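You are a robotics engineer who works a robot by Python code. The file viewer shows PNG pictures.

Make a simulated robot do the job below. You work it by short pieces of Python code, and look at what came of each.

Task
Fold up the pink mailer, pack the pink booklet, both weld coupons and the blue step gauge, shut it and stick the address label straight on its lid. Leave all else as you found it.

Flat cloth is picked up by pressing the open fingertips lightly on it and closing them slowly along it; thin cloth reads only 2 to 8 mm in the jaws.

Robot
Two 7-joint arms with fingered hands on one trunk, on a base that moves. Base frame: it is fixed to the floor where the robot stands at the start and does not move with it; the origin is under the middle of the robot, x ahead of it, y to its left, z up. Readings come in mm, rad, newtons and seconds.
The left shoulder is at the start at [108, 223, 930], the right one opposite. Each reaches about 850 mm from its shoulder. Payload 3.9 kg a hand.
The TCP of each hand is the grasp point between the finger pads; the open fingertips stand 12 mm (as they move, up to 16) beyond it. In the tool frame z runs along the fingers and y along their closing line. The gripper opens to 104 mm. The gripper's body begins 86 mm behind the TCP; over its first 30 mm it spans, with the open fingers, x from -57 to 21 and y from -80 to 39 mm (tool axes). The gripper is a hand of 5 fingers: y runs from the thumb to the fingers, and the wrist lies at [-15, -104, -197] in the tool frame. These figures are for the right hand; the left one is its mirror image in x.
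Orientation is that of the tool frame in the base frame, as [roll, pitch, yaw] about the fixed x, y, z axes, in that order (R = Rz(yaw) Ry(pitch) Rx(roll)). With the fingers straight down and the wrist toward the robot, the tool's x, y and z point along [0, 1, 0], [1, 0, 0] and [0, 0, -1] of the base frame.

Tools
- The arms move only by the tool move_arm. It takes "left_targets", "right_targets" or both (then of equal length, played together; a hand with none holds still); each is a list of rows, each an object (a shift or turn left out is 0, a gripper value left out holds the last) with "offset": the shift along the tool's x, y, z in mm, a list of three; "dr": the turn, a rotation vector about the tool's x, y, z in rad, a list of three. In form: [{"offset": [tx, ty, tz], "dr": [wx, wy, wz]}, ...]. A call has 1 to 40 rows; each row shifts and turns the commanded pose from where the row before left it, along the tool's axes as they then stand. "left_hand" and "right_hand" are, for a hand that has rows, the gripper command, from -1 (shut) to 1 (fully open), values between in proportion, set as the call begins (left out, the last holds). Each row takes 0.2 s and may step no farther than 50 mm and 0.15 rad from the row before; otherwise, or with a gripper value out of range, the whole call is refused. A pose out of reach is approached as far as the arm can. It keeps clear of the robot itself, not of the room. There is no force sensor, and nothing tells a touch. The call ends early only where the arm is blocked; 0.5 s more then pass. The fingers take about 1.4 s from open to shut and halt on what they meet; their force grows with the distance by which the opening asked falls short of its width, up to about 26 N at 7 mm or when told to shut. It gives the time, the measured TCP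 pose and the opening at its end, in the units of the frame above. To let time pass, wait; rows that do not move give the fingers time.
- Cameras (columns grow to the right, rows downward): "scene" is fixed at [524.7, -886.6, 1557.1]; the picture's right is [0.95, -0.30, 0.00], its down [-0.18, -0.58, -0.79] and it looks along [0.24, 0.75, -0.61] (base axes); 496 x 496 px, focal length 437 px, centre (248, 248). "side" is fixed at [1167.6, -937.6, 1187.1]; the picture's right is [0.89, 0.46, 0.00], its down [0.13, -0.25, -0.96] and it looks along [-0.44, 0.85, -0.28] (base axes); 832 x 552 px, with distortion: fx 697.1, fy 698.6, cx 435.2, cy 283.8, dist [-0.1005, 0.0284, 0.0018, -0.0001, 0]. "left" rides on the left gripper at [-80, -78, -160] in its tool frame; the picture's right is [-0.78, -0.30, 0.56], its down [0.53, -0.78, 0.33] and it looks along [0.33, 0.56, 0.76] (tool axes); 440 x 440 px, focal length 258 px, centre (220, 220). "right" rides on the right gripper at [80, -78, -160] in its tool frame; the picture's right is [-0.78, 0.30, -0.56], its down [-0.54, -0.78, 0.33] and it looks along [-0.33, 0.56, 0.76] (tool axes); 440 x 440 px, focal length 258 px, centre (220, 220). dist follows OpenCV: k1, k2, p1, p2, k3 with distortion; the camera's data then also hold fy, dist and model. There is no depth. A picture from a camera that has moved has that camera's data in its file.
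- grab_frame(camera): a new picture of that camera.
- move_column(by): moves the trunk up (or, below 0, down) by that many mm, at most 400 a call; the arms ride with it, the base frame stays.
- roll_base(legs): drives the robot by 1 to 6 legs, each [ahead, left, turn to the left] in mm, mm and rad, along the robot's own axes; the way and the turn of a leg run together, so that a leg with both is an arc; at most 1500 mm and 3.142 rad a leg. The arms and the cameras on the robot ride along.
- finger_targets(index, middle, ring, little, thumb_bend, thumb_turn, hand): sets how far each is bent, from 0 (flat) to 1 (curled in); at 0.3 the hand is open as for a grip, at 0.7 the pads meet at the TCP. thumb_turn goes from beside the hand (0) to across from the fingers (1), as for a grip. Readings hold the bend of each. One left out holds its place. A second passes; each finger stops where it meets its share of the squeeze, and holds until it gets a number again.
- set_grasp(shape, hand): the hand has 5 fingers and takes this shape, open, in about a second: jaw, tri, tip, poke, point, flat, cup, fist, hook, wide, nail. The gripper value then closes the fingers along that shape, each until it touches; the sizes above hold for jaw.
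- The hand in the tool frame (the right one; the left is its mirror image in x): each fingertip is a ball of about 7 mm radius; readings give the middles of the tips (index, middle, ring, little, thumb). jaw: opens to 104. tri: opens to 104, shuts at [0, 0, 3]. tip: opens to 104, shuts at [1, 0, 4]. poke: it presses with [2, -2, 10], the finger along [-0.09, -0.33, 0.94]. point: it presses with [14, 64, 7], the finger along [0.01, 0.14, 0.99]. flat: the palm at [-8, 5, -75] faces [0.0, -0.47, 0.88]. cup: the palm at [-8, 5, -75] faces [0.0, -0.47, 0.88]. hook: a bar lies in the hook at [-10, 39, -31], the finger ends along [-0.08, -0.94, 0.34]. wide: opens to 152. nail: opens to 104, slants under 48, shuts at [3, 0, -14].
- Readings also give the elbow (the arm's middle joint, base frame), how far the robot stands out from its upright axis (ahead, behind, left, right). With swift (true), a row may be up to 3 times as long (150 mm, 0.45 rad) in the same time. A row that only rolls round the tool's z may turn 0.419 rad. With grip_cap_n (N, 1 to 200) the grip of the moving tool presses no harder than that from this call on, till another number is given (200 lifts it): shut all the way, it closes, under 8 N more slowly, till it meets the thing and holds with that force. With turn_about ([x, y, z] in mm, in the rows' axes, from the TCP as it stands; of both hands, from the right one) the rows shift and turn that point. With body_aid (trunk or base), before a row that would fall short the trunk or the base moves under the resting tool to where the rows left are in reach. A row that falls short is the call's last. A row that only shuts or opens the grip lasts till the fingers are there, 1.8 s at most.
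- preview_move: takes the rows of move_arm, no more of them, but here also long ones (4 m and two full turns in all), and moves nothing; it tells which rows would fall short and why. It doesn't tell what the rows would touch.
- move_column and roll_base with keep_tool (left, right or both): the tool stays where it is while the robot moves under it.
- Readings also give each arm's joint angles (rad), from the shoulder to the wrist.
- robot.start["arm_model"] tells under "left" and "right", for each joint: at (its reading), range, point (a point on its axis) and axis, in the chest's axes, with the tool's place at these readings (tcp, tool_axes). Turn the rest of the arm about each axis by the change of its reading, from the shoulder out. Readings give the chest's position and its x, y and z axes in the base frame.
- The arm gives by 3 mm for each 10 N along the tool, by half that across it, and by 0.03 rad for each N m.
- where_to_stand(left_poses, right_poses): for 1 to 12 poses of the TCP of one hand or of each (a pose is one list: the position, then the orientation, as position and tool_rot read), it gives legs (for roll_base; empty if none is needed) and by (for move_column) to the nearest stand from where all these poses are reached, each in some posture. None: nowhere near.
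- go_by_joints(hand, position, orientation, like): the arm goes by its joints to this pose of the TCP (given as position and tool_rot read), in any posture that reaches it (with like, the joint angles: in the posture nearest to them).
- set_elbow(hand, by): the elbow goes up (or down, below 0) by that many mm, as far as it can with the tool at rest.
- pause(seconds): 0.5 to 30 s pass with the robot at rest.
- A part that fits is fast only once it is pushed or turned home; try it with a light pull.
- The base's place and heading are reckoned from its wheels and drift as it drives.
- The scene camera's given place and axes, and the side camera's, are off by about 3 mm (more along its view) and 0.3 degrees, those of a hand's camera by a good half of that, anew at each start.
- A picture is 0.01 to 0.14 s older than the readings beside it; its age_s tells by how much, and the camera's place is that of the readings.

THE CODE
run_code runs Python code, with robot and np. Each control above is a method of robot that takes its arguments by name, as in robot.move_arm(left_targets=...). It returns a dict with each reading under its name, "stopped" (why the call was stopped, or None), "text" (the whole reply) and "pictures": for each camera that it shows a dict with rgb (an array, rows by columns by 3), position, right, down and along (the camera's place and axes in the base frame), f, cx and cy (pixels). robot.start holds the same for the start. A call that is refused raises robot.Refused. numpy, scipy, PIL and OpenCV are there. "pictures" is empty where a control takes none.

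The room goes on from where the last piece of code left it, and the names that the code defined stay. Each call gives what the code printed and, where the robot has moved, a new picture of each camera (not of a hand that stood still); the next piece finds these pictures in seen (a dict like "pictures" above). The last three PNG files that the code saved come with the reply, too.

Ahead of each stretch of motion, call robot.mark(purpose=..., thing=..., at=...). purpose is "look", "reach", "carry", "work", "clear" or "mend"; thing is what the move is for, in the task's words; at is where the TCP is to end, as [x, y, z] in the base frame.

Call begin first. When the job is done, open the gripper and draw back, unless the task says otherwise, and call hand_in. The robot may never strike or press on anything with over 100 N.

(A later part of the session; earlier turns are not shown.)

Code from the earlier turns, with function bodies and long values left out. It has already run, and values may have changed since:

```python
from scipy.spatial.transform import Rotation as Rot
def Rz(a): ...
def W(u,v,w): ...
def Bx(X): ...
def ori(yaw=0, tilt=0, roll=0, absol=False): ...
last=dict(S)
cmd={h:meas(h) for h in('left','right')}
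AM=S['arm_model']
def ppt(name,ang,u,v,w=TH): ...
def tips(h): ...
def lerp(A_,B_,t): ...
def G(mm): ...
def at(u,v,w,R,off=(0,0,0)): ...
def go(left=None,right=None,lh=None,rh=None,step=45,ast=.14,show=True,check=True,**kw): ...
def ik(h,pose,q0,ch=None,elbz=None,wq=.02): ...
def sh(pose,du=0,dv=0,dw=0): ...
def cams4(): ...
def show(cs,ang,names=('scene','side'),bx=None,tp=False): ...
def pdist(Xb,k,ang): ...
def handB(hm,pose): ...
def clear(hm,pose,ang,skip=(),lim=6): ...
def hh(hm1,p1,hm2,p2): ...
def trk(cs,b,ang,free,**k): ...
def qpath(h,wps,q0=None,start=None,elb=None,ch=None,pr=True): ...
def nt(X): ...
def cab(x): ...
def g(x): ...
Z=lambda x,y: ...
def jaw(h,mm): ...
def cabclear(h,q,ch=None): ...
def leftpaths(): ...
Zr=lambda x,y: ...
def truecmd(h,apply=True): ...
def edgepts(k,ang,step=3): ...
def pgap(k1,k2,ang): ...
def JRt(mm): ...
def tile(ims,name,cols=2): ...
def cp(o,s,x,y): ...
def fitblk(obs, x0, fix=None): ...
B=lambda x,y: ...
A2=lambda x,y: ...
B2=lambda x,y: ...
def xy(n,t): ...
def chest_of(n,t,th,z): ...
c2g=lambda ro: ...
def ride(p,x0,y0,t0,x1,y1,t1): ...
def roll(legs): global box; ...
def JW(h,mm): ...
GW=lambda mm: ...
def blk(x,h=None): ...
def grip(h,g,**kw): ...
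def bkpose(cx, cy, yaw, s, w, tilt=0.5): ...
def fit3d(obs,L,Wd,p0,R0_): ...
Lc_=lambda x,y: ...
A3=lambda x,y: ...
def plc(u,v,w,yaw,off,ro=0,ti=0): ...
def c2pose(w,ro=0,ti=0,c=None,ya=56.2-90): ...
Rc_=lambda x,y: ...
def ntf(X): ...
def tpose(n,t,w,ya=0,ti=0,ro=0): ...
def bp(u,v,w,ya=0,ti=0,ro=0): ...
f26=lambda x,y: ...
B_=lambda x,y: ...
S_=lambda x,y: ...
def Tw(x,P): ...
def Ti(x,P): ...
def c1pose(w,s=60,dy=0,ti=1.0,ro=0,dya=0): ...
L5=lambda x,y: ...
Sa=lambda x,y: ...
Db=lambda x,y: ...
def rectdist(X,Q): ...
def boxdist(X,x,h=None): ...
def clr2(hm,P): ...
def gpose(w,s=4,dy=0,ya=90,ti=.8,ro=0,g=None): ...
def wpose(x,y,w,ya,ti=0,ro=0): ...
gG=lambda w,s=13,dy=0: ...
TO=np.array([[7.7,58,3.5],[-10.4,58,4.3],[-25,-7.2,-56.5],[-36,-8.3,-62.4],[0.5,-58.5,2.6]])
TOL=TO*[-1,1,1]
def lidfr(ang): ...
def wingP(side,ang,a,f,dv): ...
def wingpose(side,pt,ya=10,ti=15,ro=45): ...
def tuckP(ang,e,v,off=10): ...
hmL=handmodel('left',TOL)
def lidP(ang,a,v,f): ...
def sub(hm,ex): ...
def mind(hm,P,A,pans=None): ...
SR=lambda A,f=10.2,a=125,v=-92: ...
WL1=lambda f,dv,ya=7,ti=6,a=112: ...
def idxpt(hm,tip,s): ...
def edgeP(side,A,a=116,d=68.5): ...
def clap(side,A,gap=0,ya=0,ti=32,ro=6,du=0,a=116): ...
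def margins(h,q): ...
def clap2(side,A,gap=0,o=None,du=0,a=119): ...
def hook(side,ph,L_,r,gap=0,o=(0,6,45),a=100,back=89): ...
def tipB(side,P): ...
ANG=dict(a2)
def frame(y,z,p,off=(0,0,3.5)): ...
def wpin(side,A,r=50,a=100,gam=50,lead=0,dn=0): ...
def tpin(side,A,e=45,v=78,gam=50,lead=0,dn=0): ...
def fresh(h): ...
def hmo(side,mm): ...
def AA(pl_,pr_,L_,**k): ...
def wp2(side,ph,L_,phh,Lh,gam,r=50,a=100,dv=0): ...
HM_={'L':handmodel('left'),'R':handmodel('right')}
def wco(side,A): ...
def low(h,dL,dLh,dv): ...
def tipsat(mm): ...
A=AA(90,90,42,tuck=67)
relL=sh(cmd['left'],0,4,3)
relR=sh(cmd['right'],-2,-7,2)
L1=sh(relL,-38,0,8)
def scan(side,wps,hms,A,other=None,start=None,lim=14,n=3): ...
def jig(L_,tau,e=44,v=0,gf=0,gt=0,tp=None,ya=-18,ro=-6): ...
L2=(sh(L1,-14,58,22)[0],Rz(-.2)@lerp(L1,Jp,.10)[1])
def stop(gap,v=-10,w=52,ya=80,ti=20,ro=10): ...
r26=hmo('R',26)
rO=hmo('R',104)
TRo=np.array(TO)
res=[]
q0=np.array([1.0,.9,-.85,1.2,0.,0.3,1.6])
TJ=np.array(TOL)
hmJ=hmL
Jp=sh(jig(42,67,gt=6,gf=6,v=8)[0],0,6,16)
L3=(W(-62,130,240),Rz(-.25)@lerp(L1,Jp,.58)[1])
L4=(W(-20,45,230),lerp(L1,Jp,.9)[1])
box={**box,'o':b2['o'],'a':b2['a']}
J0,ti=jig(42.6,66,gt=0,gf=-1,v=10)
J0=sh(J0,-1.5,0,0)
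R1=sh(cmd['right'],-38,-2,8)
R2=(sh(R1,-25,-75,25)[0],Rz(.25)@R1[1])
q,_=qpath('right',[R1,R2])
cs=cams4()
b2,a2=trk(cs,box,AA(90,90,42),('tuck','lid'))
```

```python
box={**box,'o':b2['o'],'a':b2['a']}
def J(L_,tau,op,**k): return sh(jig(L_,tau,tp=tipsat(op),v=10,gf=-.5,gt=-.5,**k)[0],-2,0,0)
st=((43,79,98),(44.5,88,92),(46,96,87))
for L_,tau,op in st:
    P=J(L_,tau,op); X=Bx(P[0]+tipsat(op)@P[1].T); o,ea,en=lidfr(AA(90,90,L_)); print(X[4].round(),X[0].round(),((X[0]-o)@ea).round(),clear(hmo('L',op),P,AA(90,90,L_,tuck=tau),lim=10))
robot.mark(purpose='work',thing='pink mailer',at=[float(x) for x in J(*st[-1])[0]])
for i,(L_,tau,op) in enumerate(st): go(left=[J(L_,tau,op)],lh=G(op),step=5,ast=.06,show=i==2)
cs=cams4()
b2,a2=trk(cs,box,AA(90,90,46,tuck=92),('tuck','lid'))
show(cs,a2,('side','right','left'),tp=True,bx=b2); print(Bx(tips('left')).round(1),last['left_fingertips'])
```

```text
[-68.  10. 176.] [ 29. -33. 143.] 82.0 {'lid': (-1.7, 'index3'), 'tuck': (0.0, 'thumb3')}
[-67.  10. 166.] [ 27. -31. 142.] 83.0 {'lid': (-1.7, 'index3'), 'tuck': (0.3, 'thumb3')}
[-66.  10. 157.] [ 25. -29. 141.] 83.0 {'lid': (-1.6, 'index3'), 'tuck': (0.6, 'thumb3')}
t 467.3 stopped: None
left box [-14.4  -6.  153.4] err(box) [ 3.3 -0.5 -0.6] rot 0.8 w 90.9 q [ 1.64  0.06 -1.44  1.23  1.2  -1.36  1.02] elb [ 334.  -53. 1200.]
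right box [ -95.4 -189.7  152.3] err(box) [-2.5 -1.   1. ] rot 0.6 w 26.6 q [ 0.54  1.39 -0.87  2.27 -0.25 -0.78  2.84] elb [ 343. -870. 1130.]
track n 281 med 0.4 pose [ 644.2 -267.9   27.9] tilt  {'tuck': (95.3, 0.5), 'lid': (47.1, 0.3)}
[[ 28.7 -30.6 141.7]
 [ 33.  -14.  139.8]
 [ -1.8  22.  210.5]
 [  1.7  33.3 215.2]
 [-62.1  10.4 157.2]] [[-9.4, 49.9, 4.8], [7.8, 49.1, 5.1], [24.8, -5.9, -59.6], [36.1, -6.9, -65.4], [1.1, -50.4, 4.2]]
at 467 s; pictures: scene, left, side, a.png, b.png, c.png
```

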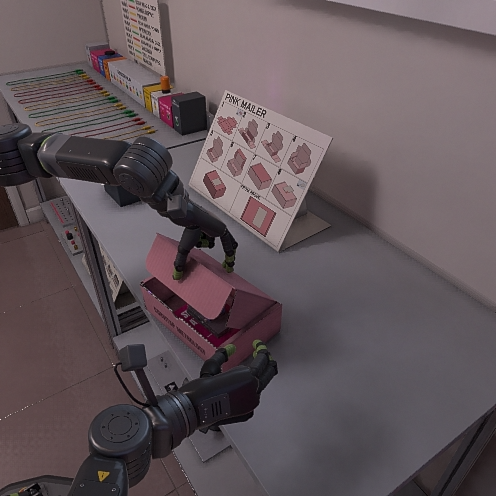

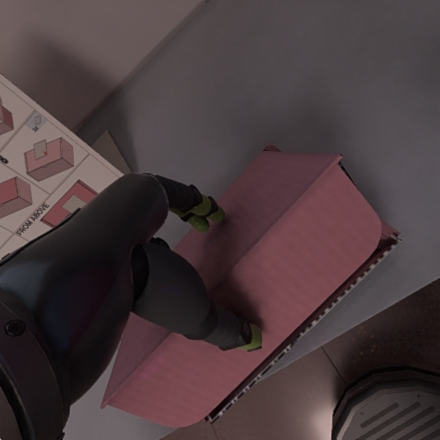

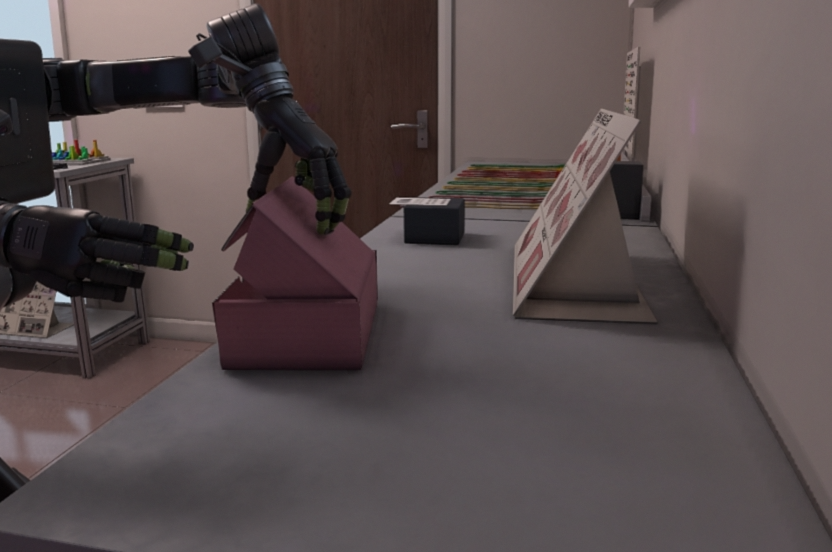

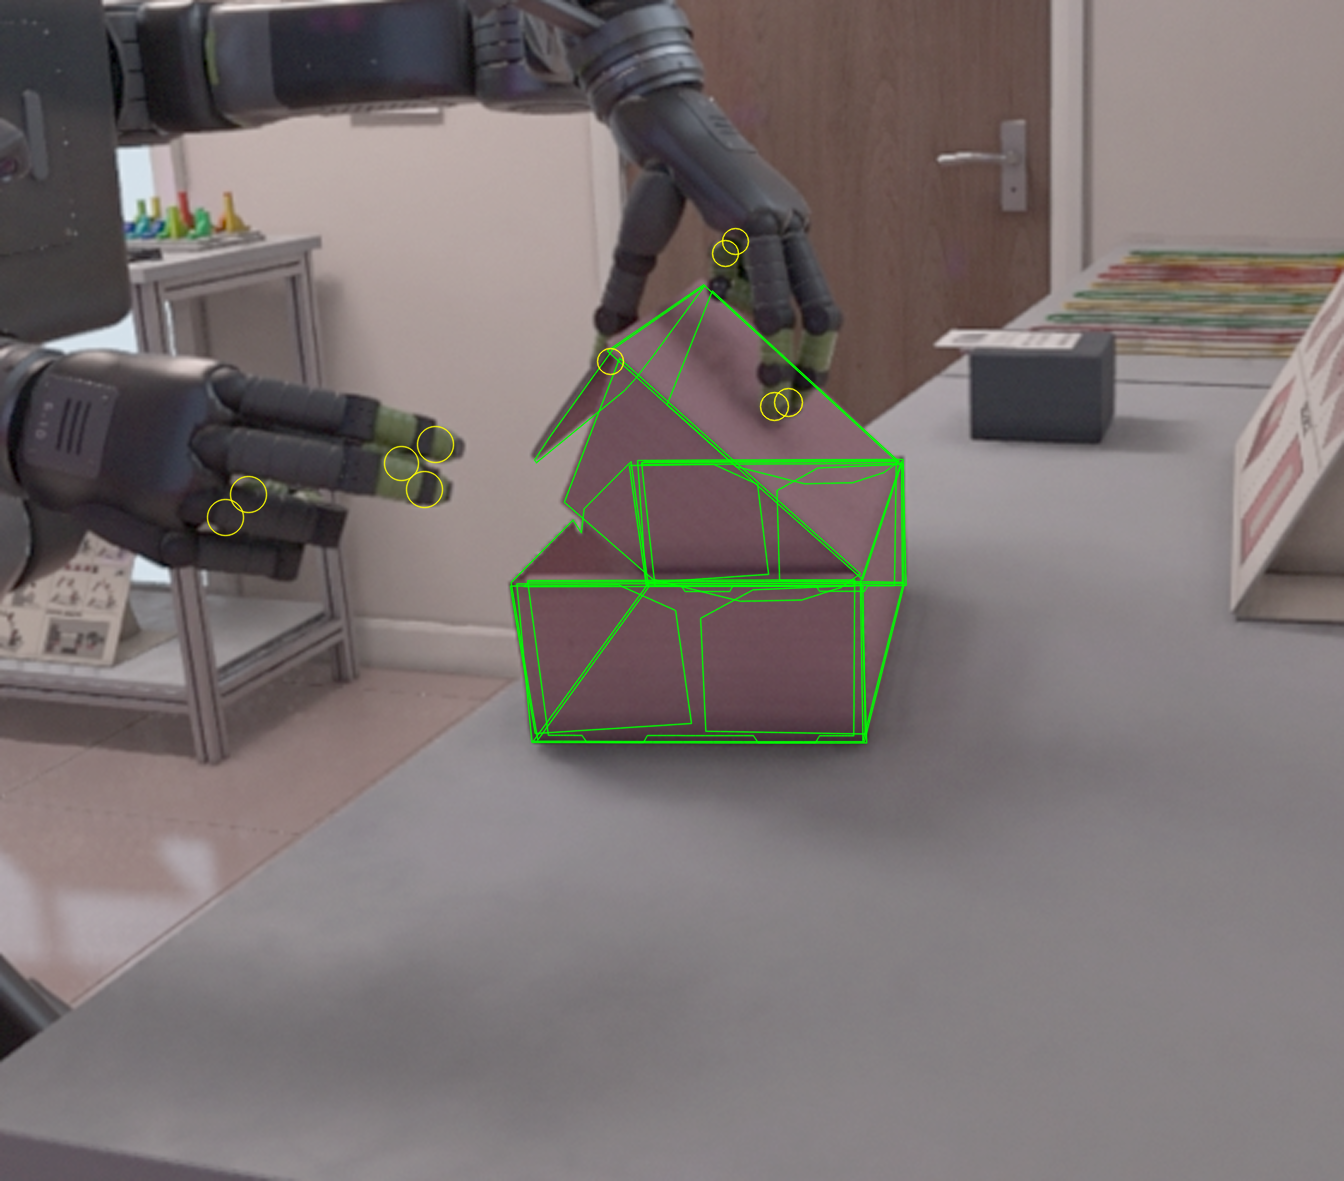

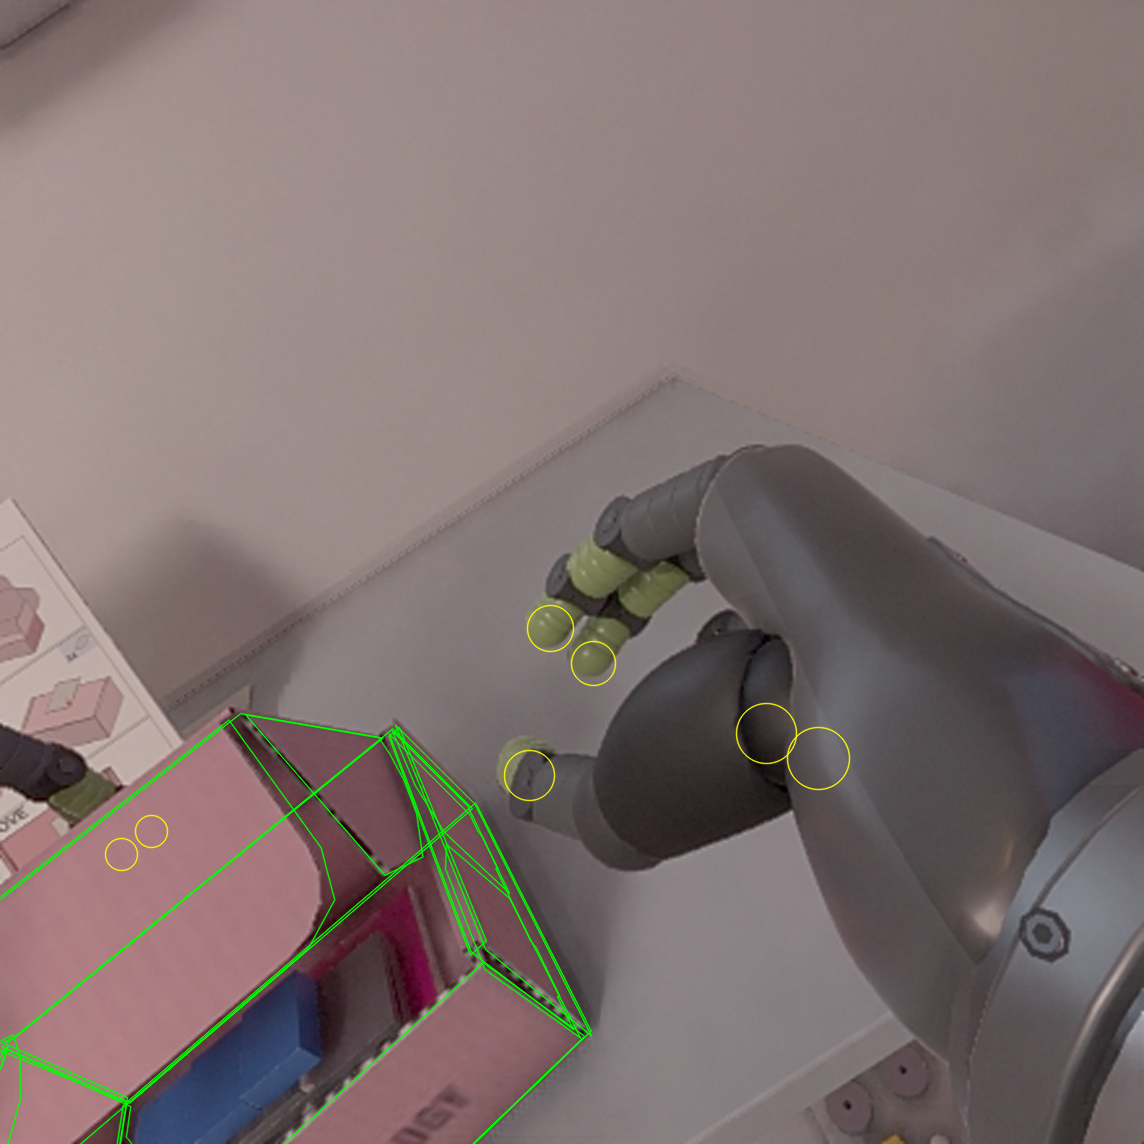

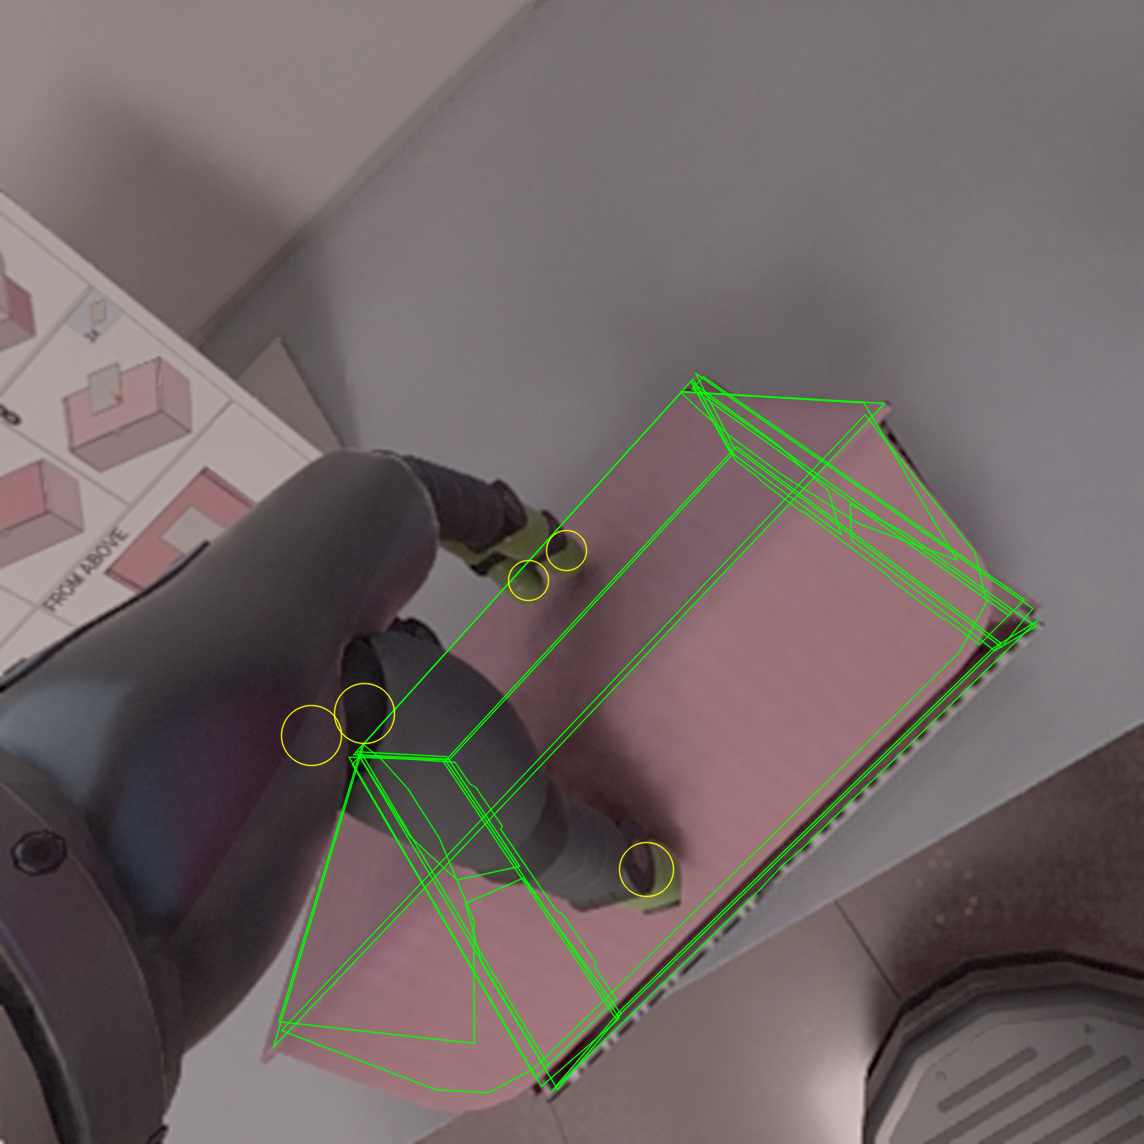

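```python
st=((50,103,83),(55,105,83),(59,105,83))
wp=[J(*s_) for s_ in st]
robot.mark(purpose='work',thing='pink mailer',at=[float(x) for x in wp[-1][0]])
go(left=wp,lh=G(83),step=5,ast=.06)
cs=cams4()
b2,a2=trk(cs,box,AA(90,90,59,tuck=103),('tuck','lid'))
show(cs,a2,('side','right','left'),tp=True,bx=b2); print(Bx(tips('left')).round(1),ppt('tuck',a2,379,0,0).round(1),ppt('front',a2,-155,50,2).round(1))
```

```text
t 469.2 stopped: None
left box [-27.9  -2.1 129.7] err(box) [0.1 1.5 1.7] rot 0.8 w 84.5 q [ 1.61  0.16 -1.54  1.53  0.92 -1.28  1.32] elb [ 318.  -24. 1183.]
right box [ -95.6 -190.2  152.7] err(box) [-2.7 -1.5  1.4] rot 0.5 w 26.6 q [ 0.55  1.4  -0.86  2.28 -0.23 -0.79  2.83] elb [ 340. -872. 1126.]
track n 247 med 0.32 pose [ 643.6 -267.    27.8] tilt  {'tuck': (109.8, 0.9), 'lid': (56.5, 0.4)}
[[ 12.9 -23.3 128.3]
 [ 17.7  -7.3 128.4]
 [-29.   30.4 186.2]
 [-26.5  43.4 190.8]
 [-71.2  10.1 122.8]] [-66.1   0.   95. ] [-81.9  50.   78.4]
at 470 s; pictures: scene, left, side, a.png, b.png, c.png
```

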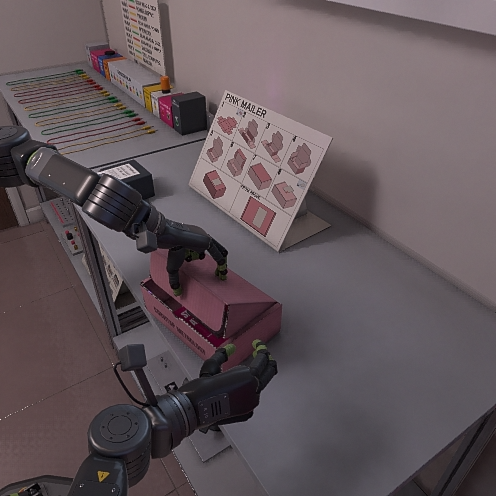

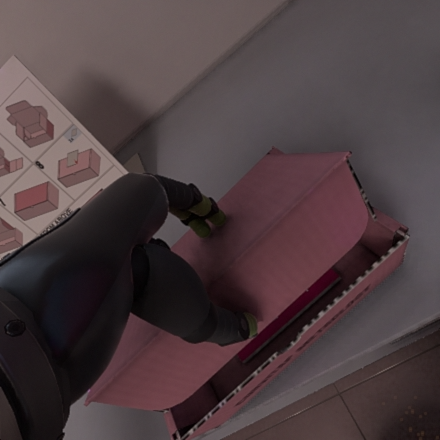

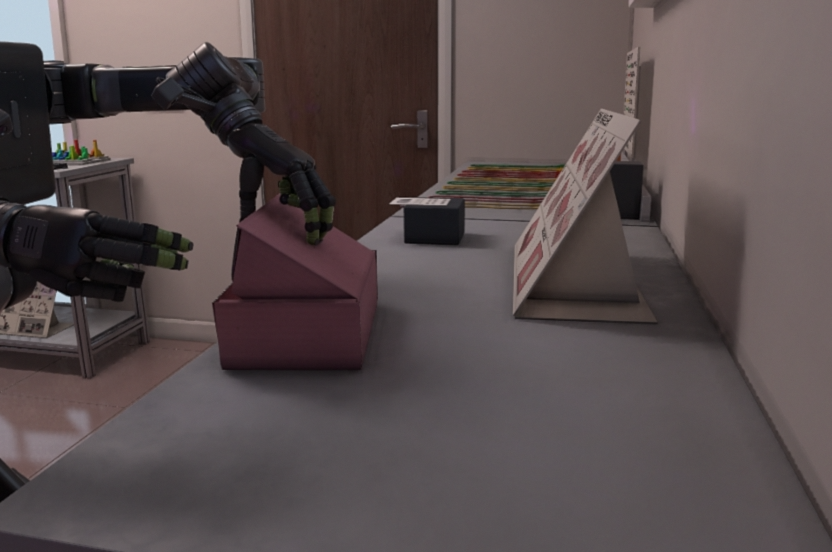

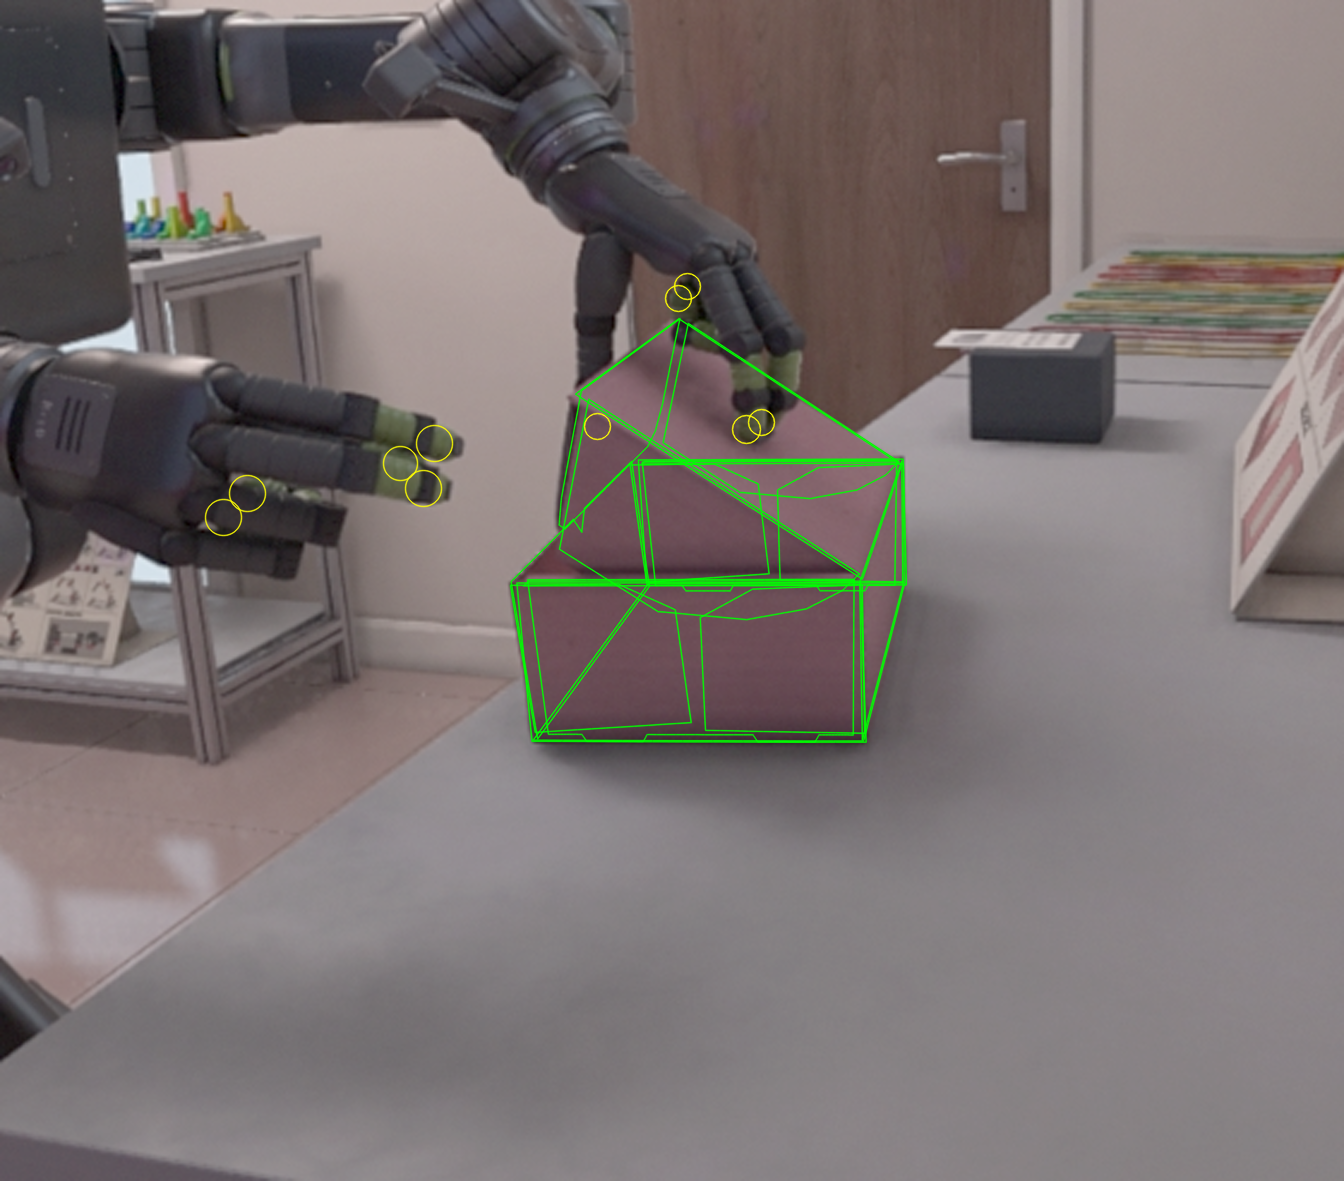

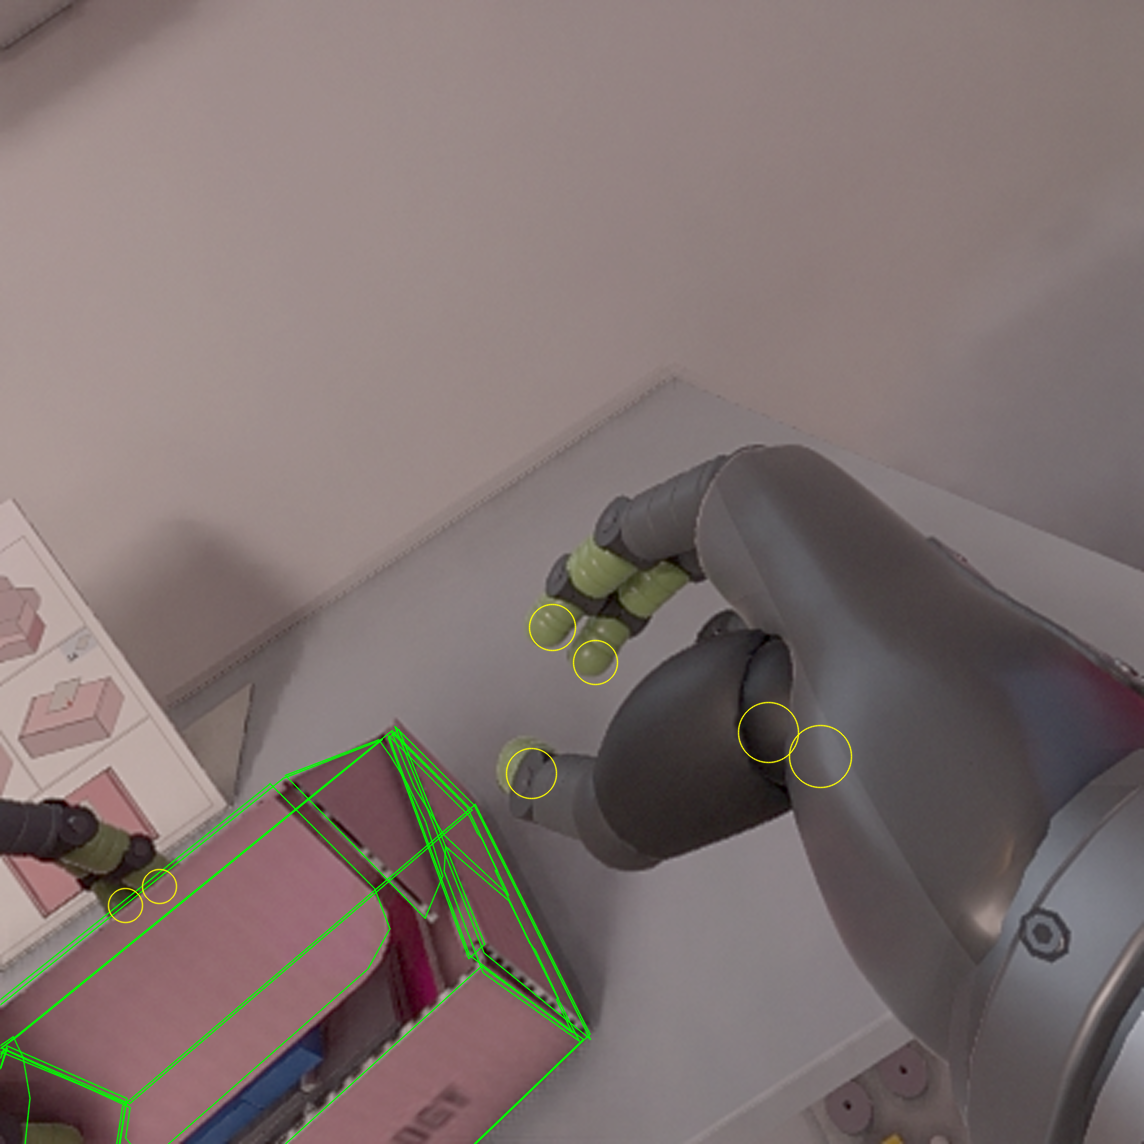

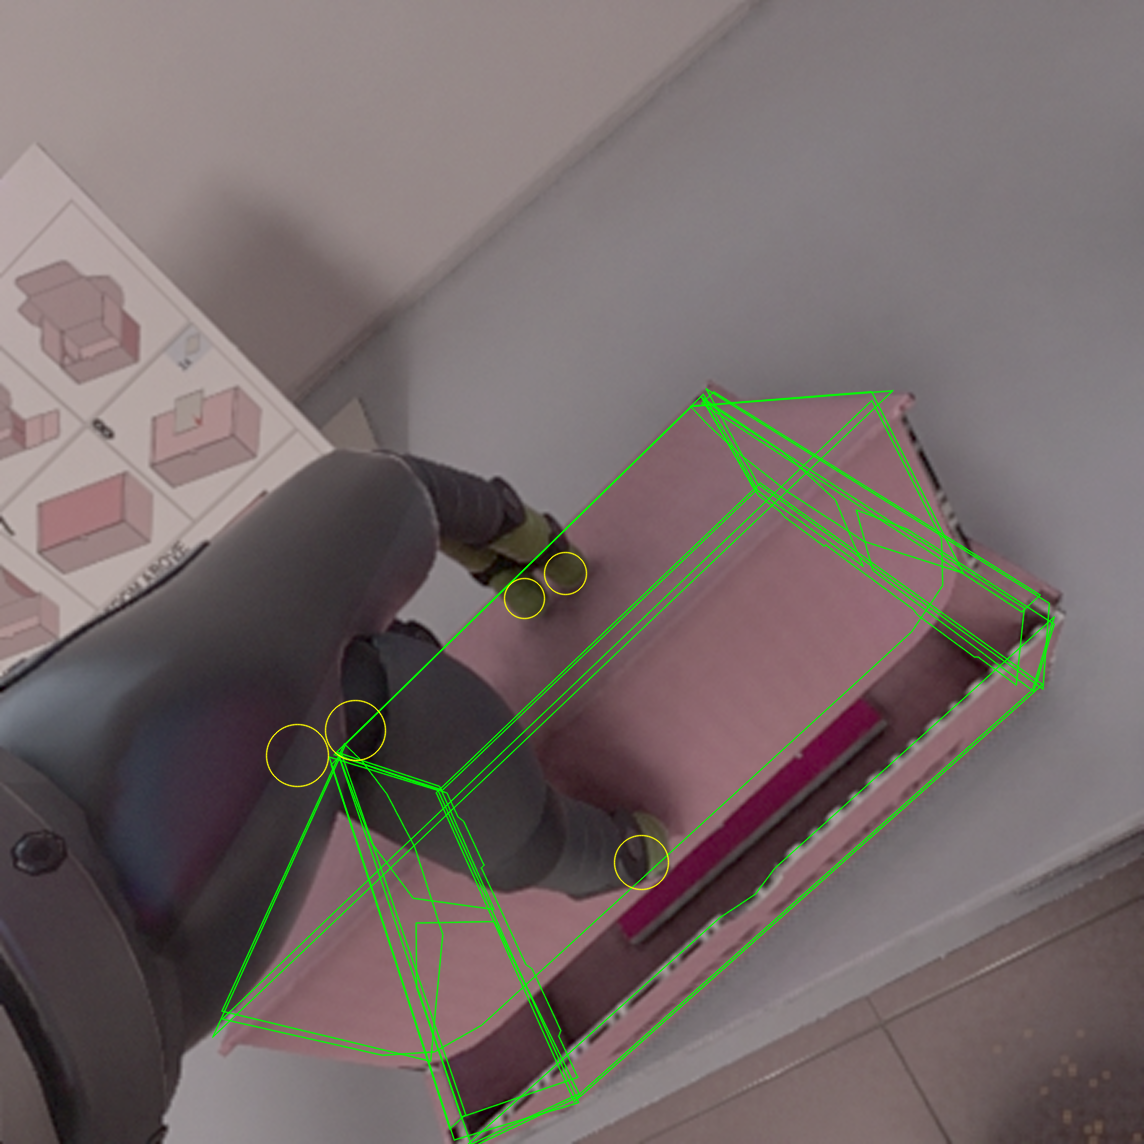

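```python
wp=[J(63,104,83),J(66.5,103,83),J(69,102,83)]
robot.mark(purpose='work',thing='pink mailer',at=[float(x) for x in wp[-1][0]])
go(left=wp,step=5,ast=.06)
cs=cams4()
b2,a2=trk(cs,box,AA(90,90,68,tuck=103),('lid',))
show(cs,a2,('side','right','left'),tp=True,bx=b2); print(Bx(tips('left')).round(1),last['left_bend'],ppt('tuck',a2,379,0,0).round(1))
```

```text
t 471.2 stopped: None
left box [-34.3  -3.4 109.9] err(box) [ 2.5 -1.3  0.4] rot 0.6 w 78.5 q [ 1.56  0.19 -1.6   1.68  0.66 -1.28  1.51] elb [ 316.  -15. 1167.]
right box [ -95.  -190.8  151.7] err(box) [-2.1 -2.1  0.4] rot 0.6 w 26.6 q [ 0.55  1.39 -0.87  2.27 -0.23 -0.79  2.83] elb [ 340. -872. 1126.]
track n 248 med 0.35 pose [ 644.4 -267.8   27.8] tilt  {'lid': (64.3, 0.3)}
[[  8.3 -26.4 118.7]
 [ 12.8  -9.6 116.2]
 [-45.1  31.5 160. ]
 [-43.9  43.4 165.2]
 [-79.2   8.5  96.3]] [0.39, 0.39, 0.96, 0.97, 0.4, 0.98] [-75.4   0.   76.7]
at 471 s; pictures: scene, left, side, a.png, b.png, c.png
```

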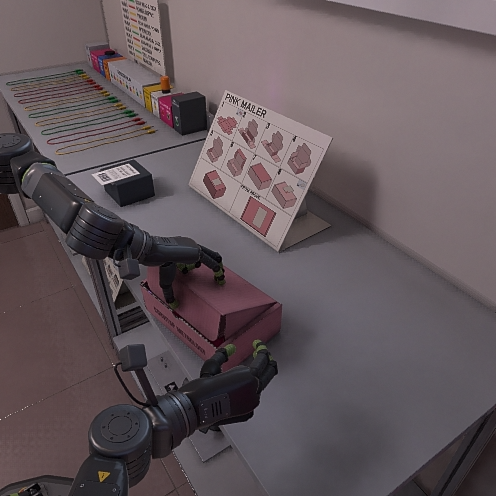

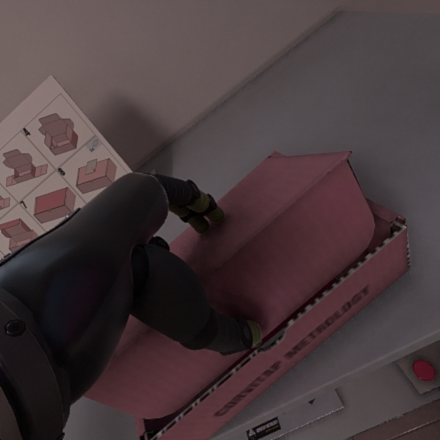

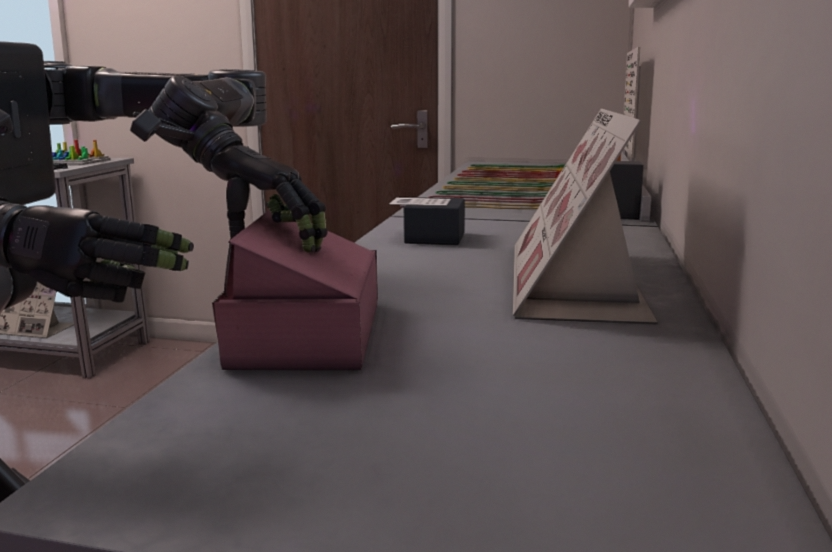

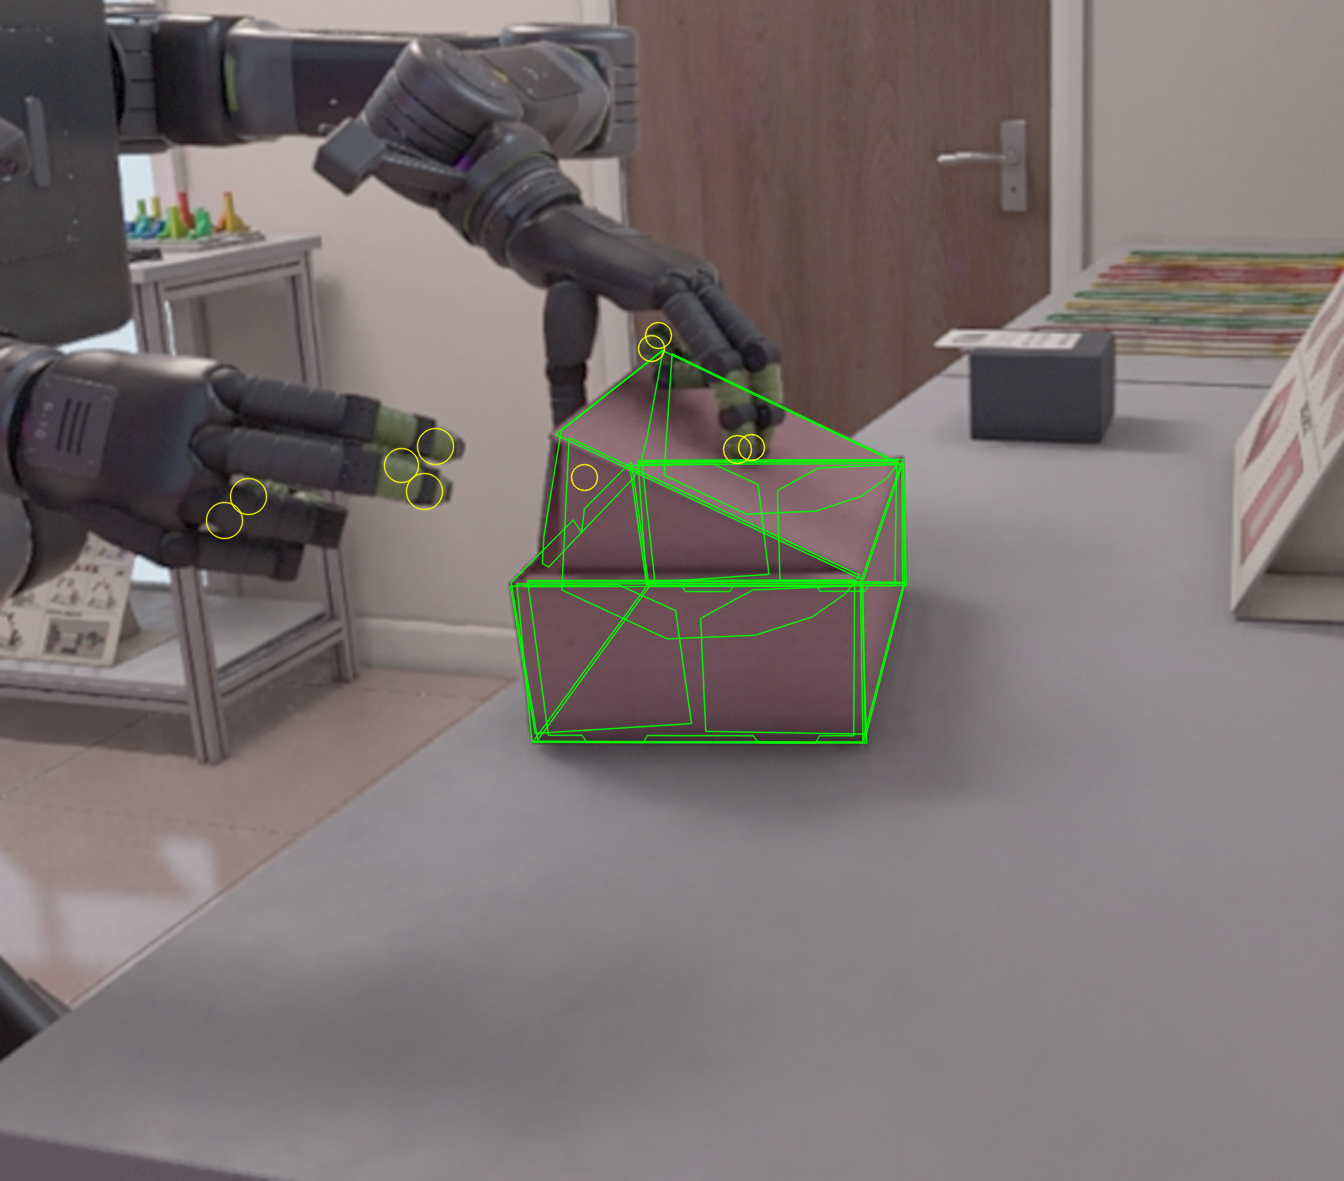

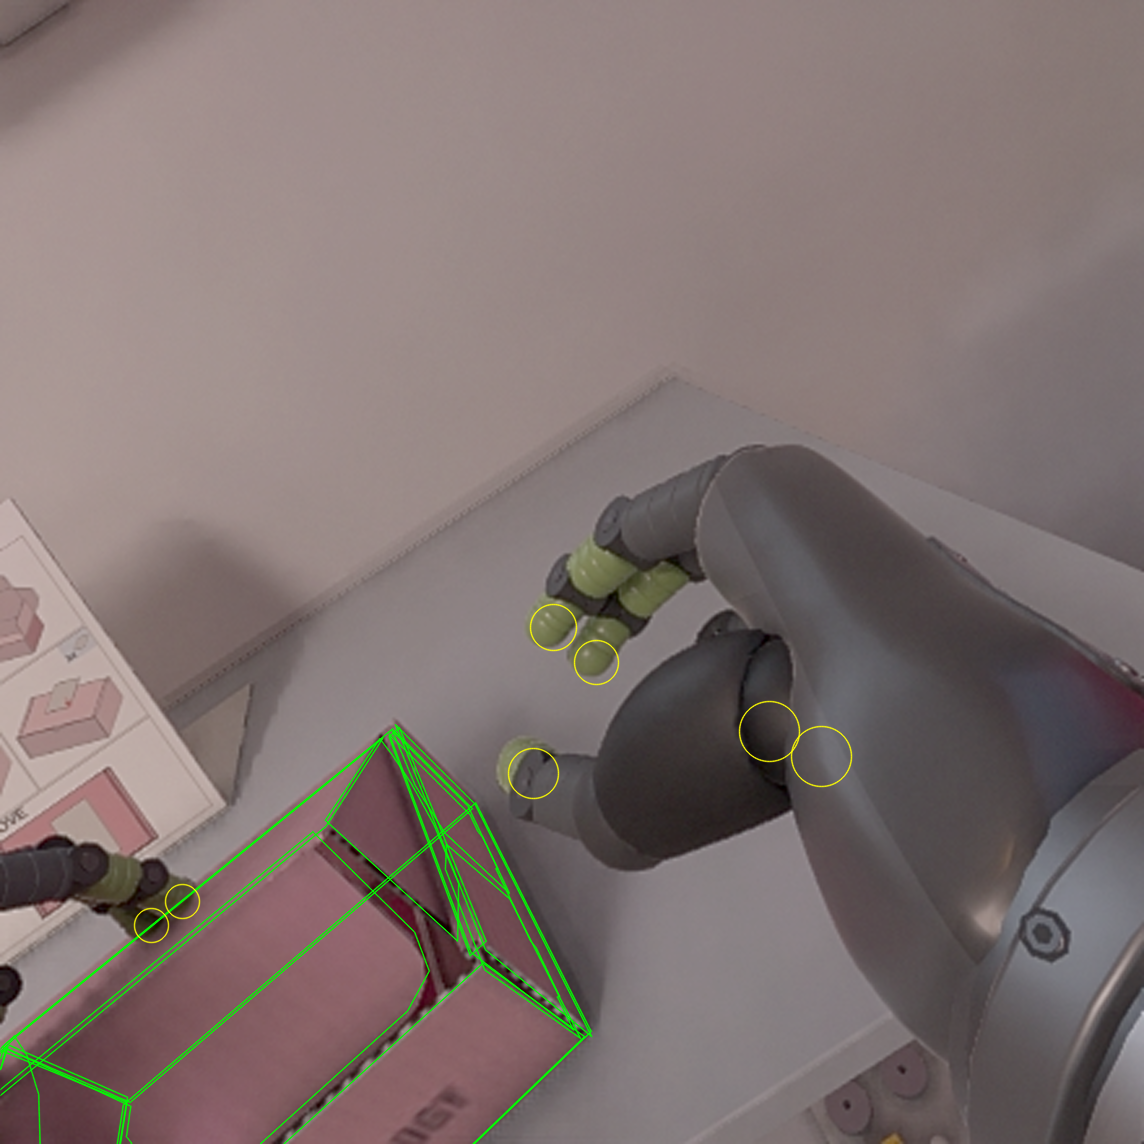

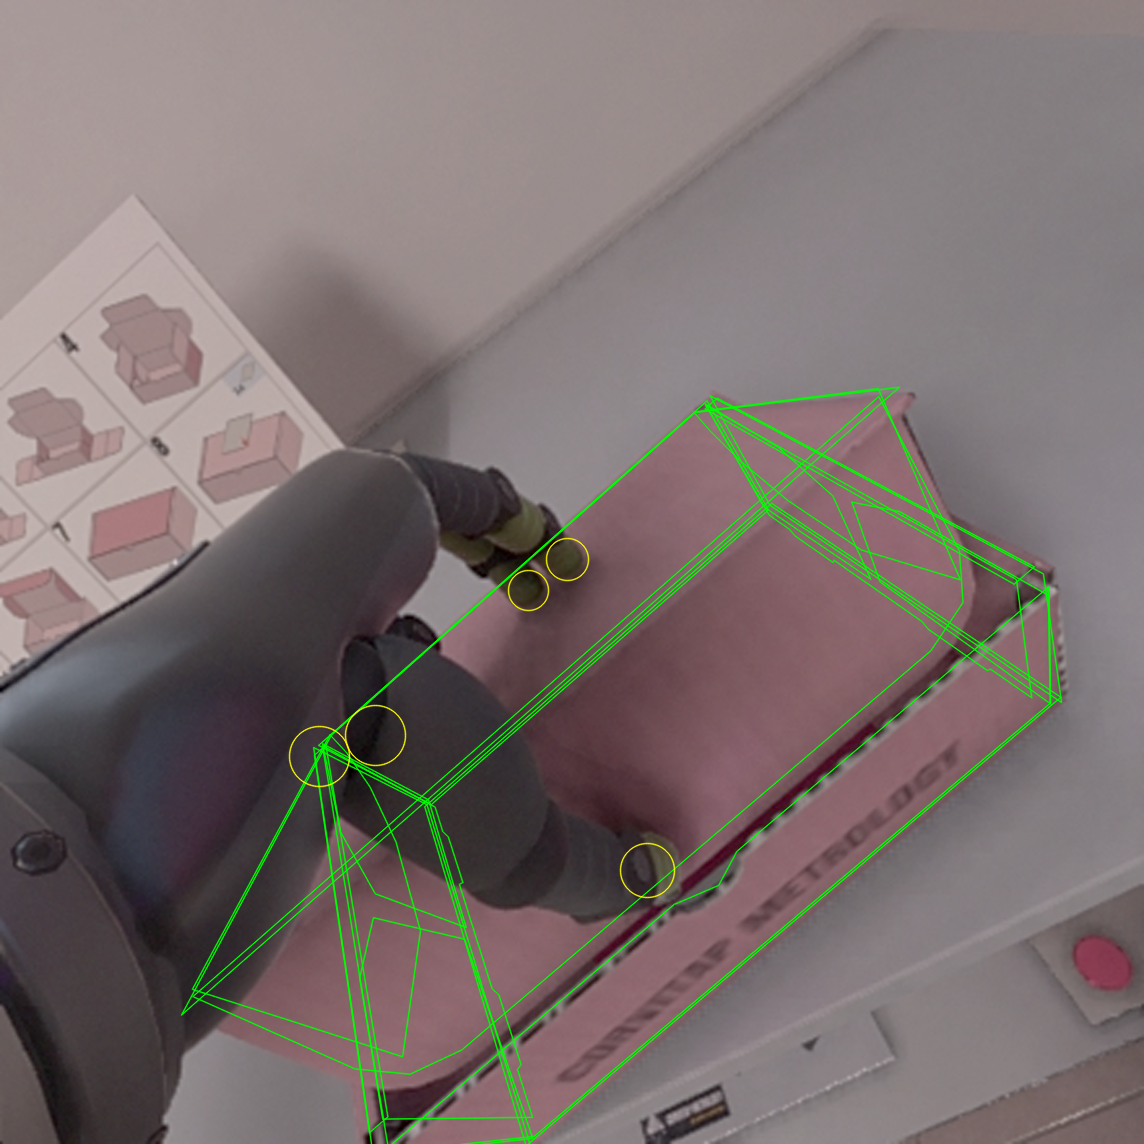

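```python
p,R=cmd['left']; th=p+R@np.array(last['left_fingertips'][4]); vax=Rz(box['a'])@np.array([0,1.,0])
Rr=Rot.from_rotvec(vax*np.radians(6.5)).as_matrix(); P=sh((th+Rr@(p-th),Rr@R),-1.5,0,0)
print(Bx(P[0]+np.array(last['left_fingertips'])@P[1].T).round(1))
robot.mark(purpose='work',thing='pink mailer',at=[float(x) for x in P[0]])
go(left=[P],step=3,ast=.035)
cs=cams4()
b2,a2=trk(cs,box,AA(90,90,73,tuck=101),('lid',))
show(cs,a2,('side','right','left'),tp=True,bx=b2); print(Bx(tips('left')).round(1),last['left_bend'],ppt('tuck',a2,379,0,0).round(1))
```

```text
[[  6.1 -25.5 108.1]
 [ 10.4  -8.8 105. ]
 [-41.7  32.9 155.3]
 [-39.8  44.8 160.3]
 [-83.2  10.2  96. ]]
t 472.4 stopped: None
left box [-34.5  -2.5 108.4] err(box) [ 2.6 -0.4  4.1] rot 1.1 w 78.4 q [ 1.55  0.19 -1.56  1.62  0.77 -1.26  1.44] elb [ 316.  -18. 1166.]
right box [ -95.2 -189.2  152.7] err(box) [-2.3 -0.5  1.4] rot 0.6 w 26.6 q [ 0.55  1.39 -0.87  2.27 -0.23 -0.78  2.83] elb [ 340. -872. 1126.]
track n 244 med 0.32 pose [ 644.2 -267.7   27.8] tilt  {'lid': (69.4, 0.2)}
[[  8.1 -24.1 112.6]
 [ 13.9  -8.1 111.4]
 [-40.2  32.4 159.3]
 [-38.5  44.3 164.4]
 [-80.5   9.4  99.4]] [0.39, 0.39, 0.96, 0.97, 0.4, 0.98] [-77.2   0.   63.6]
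at 472 s; pictures: scene, left, side, a.png, b.png, c.png
```

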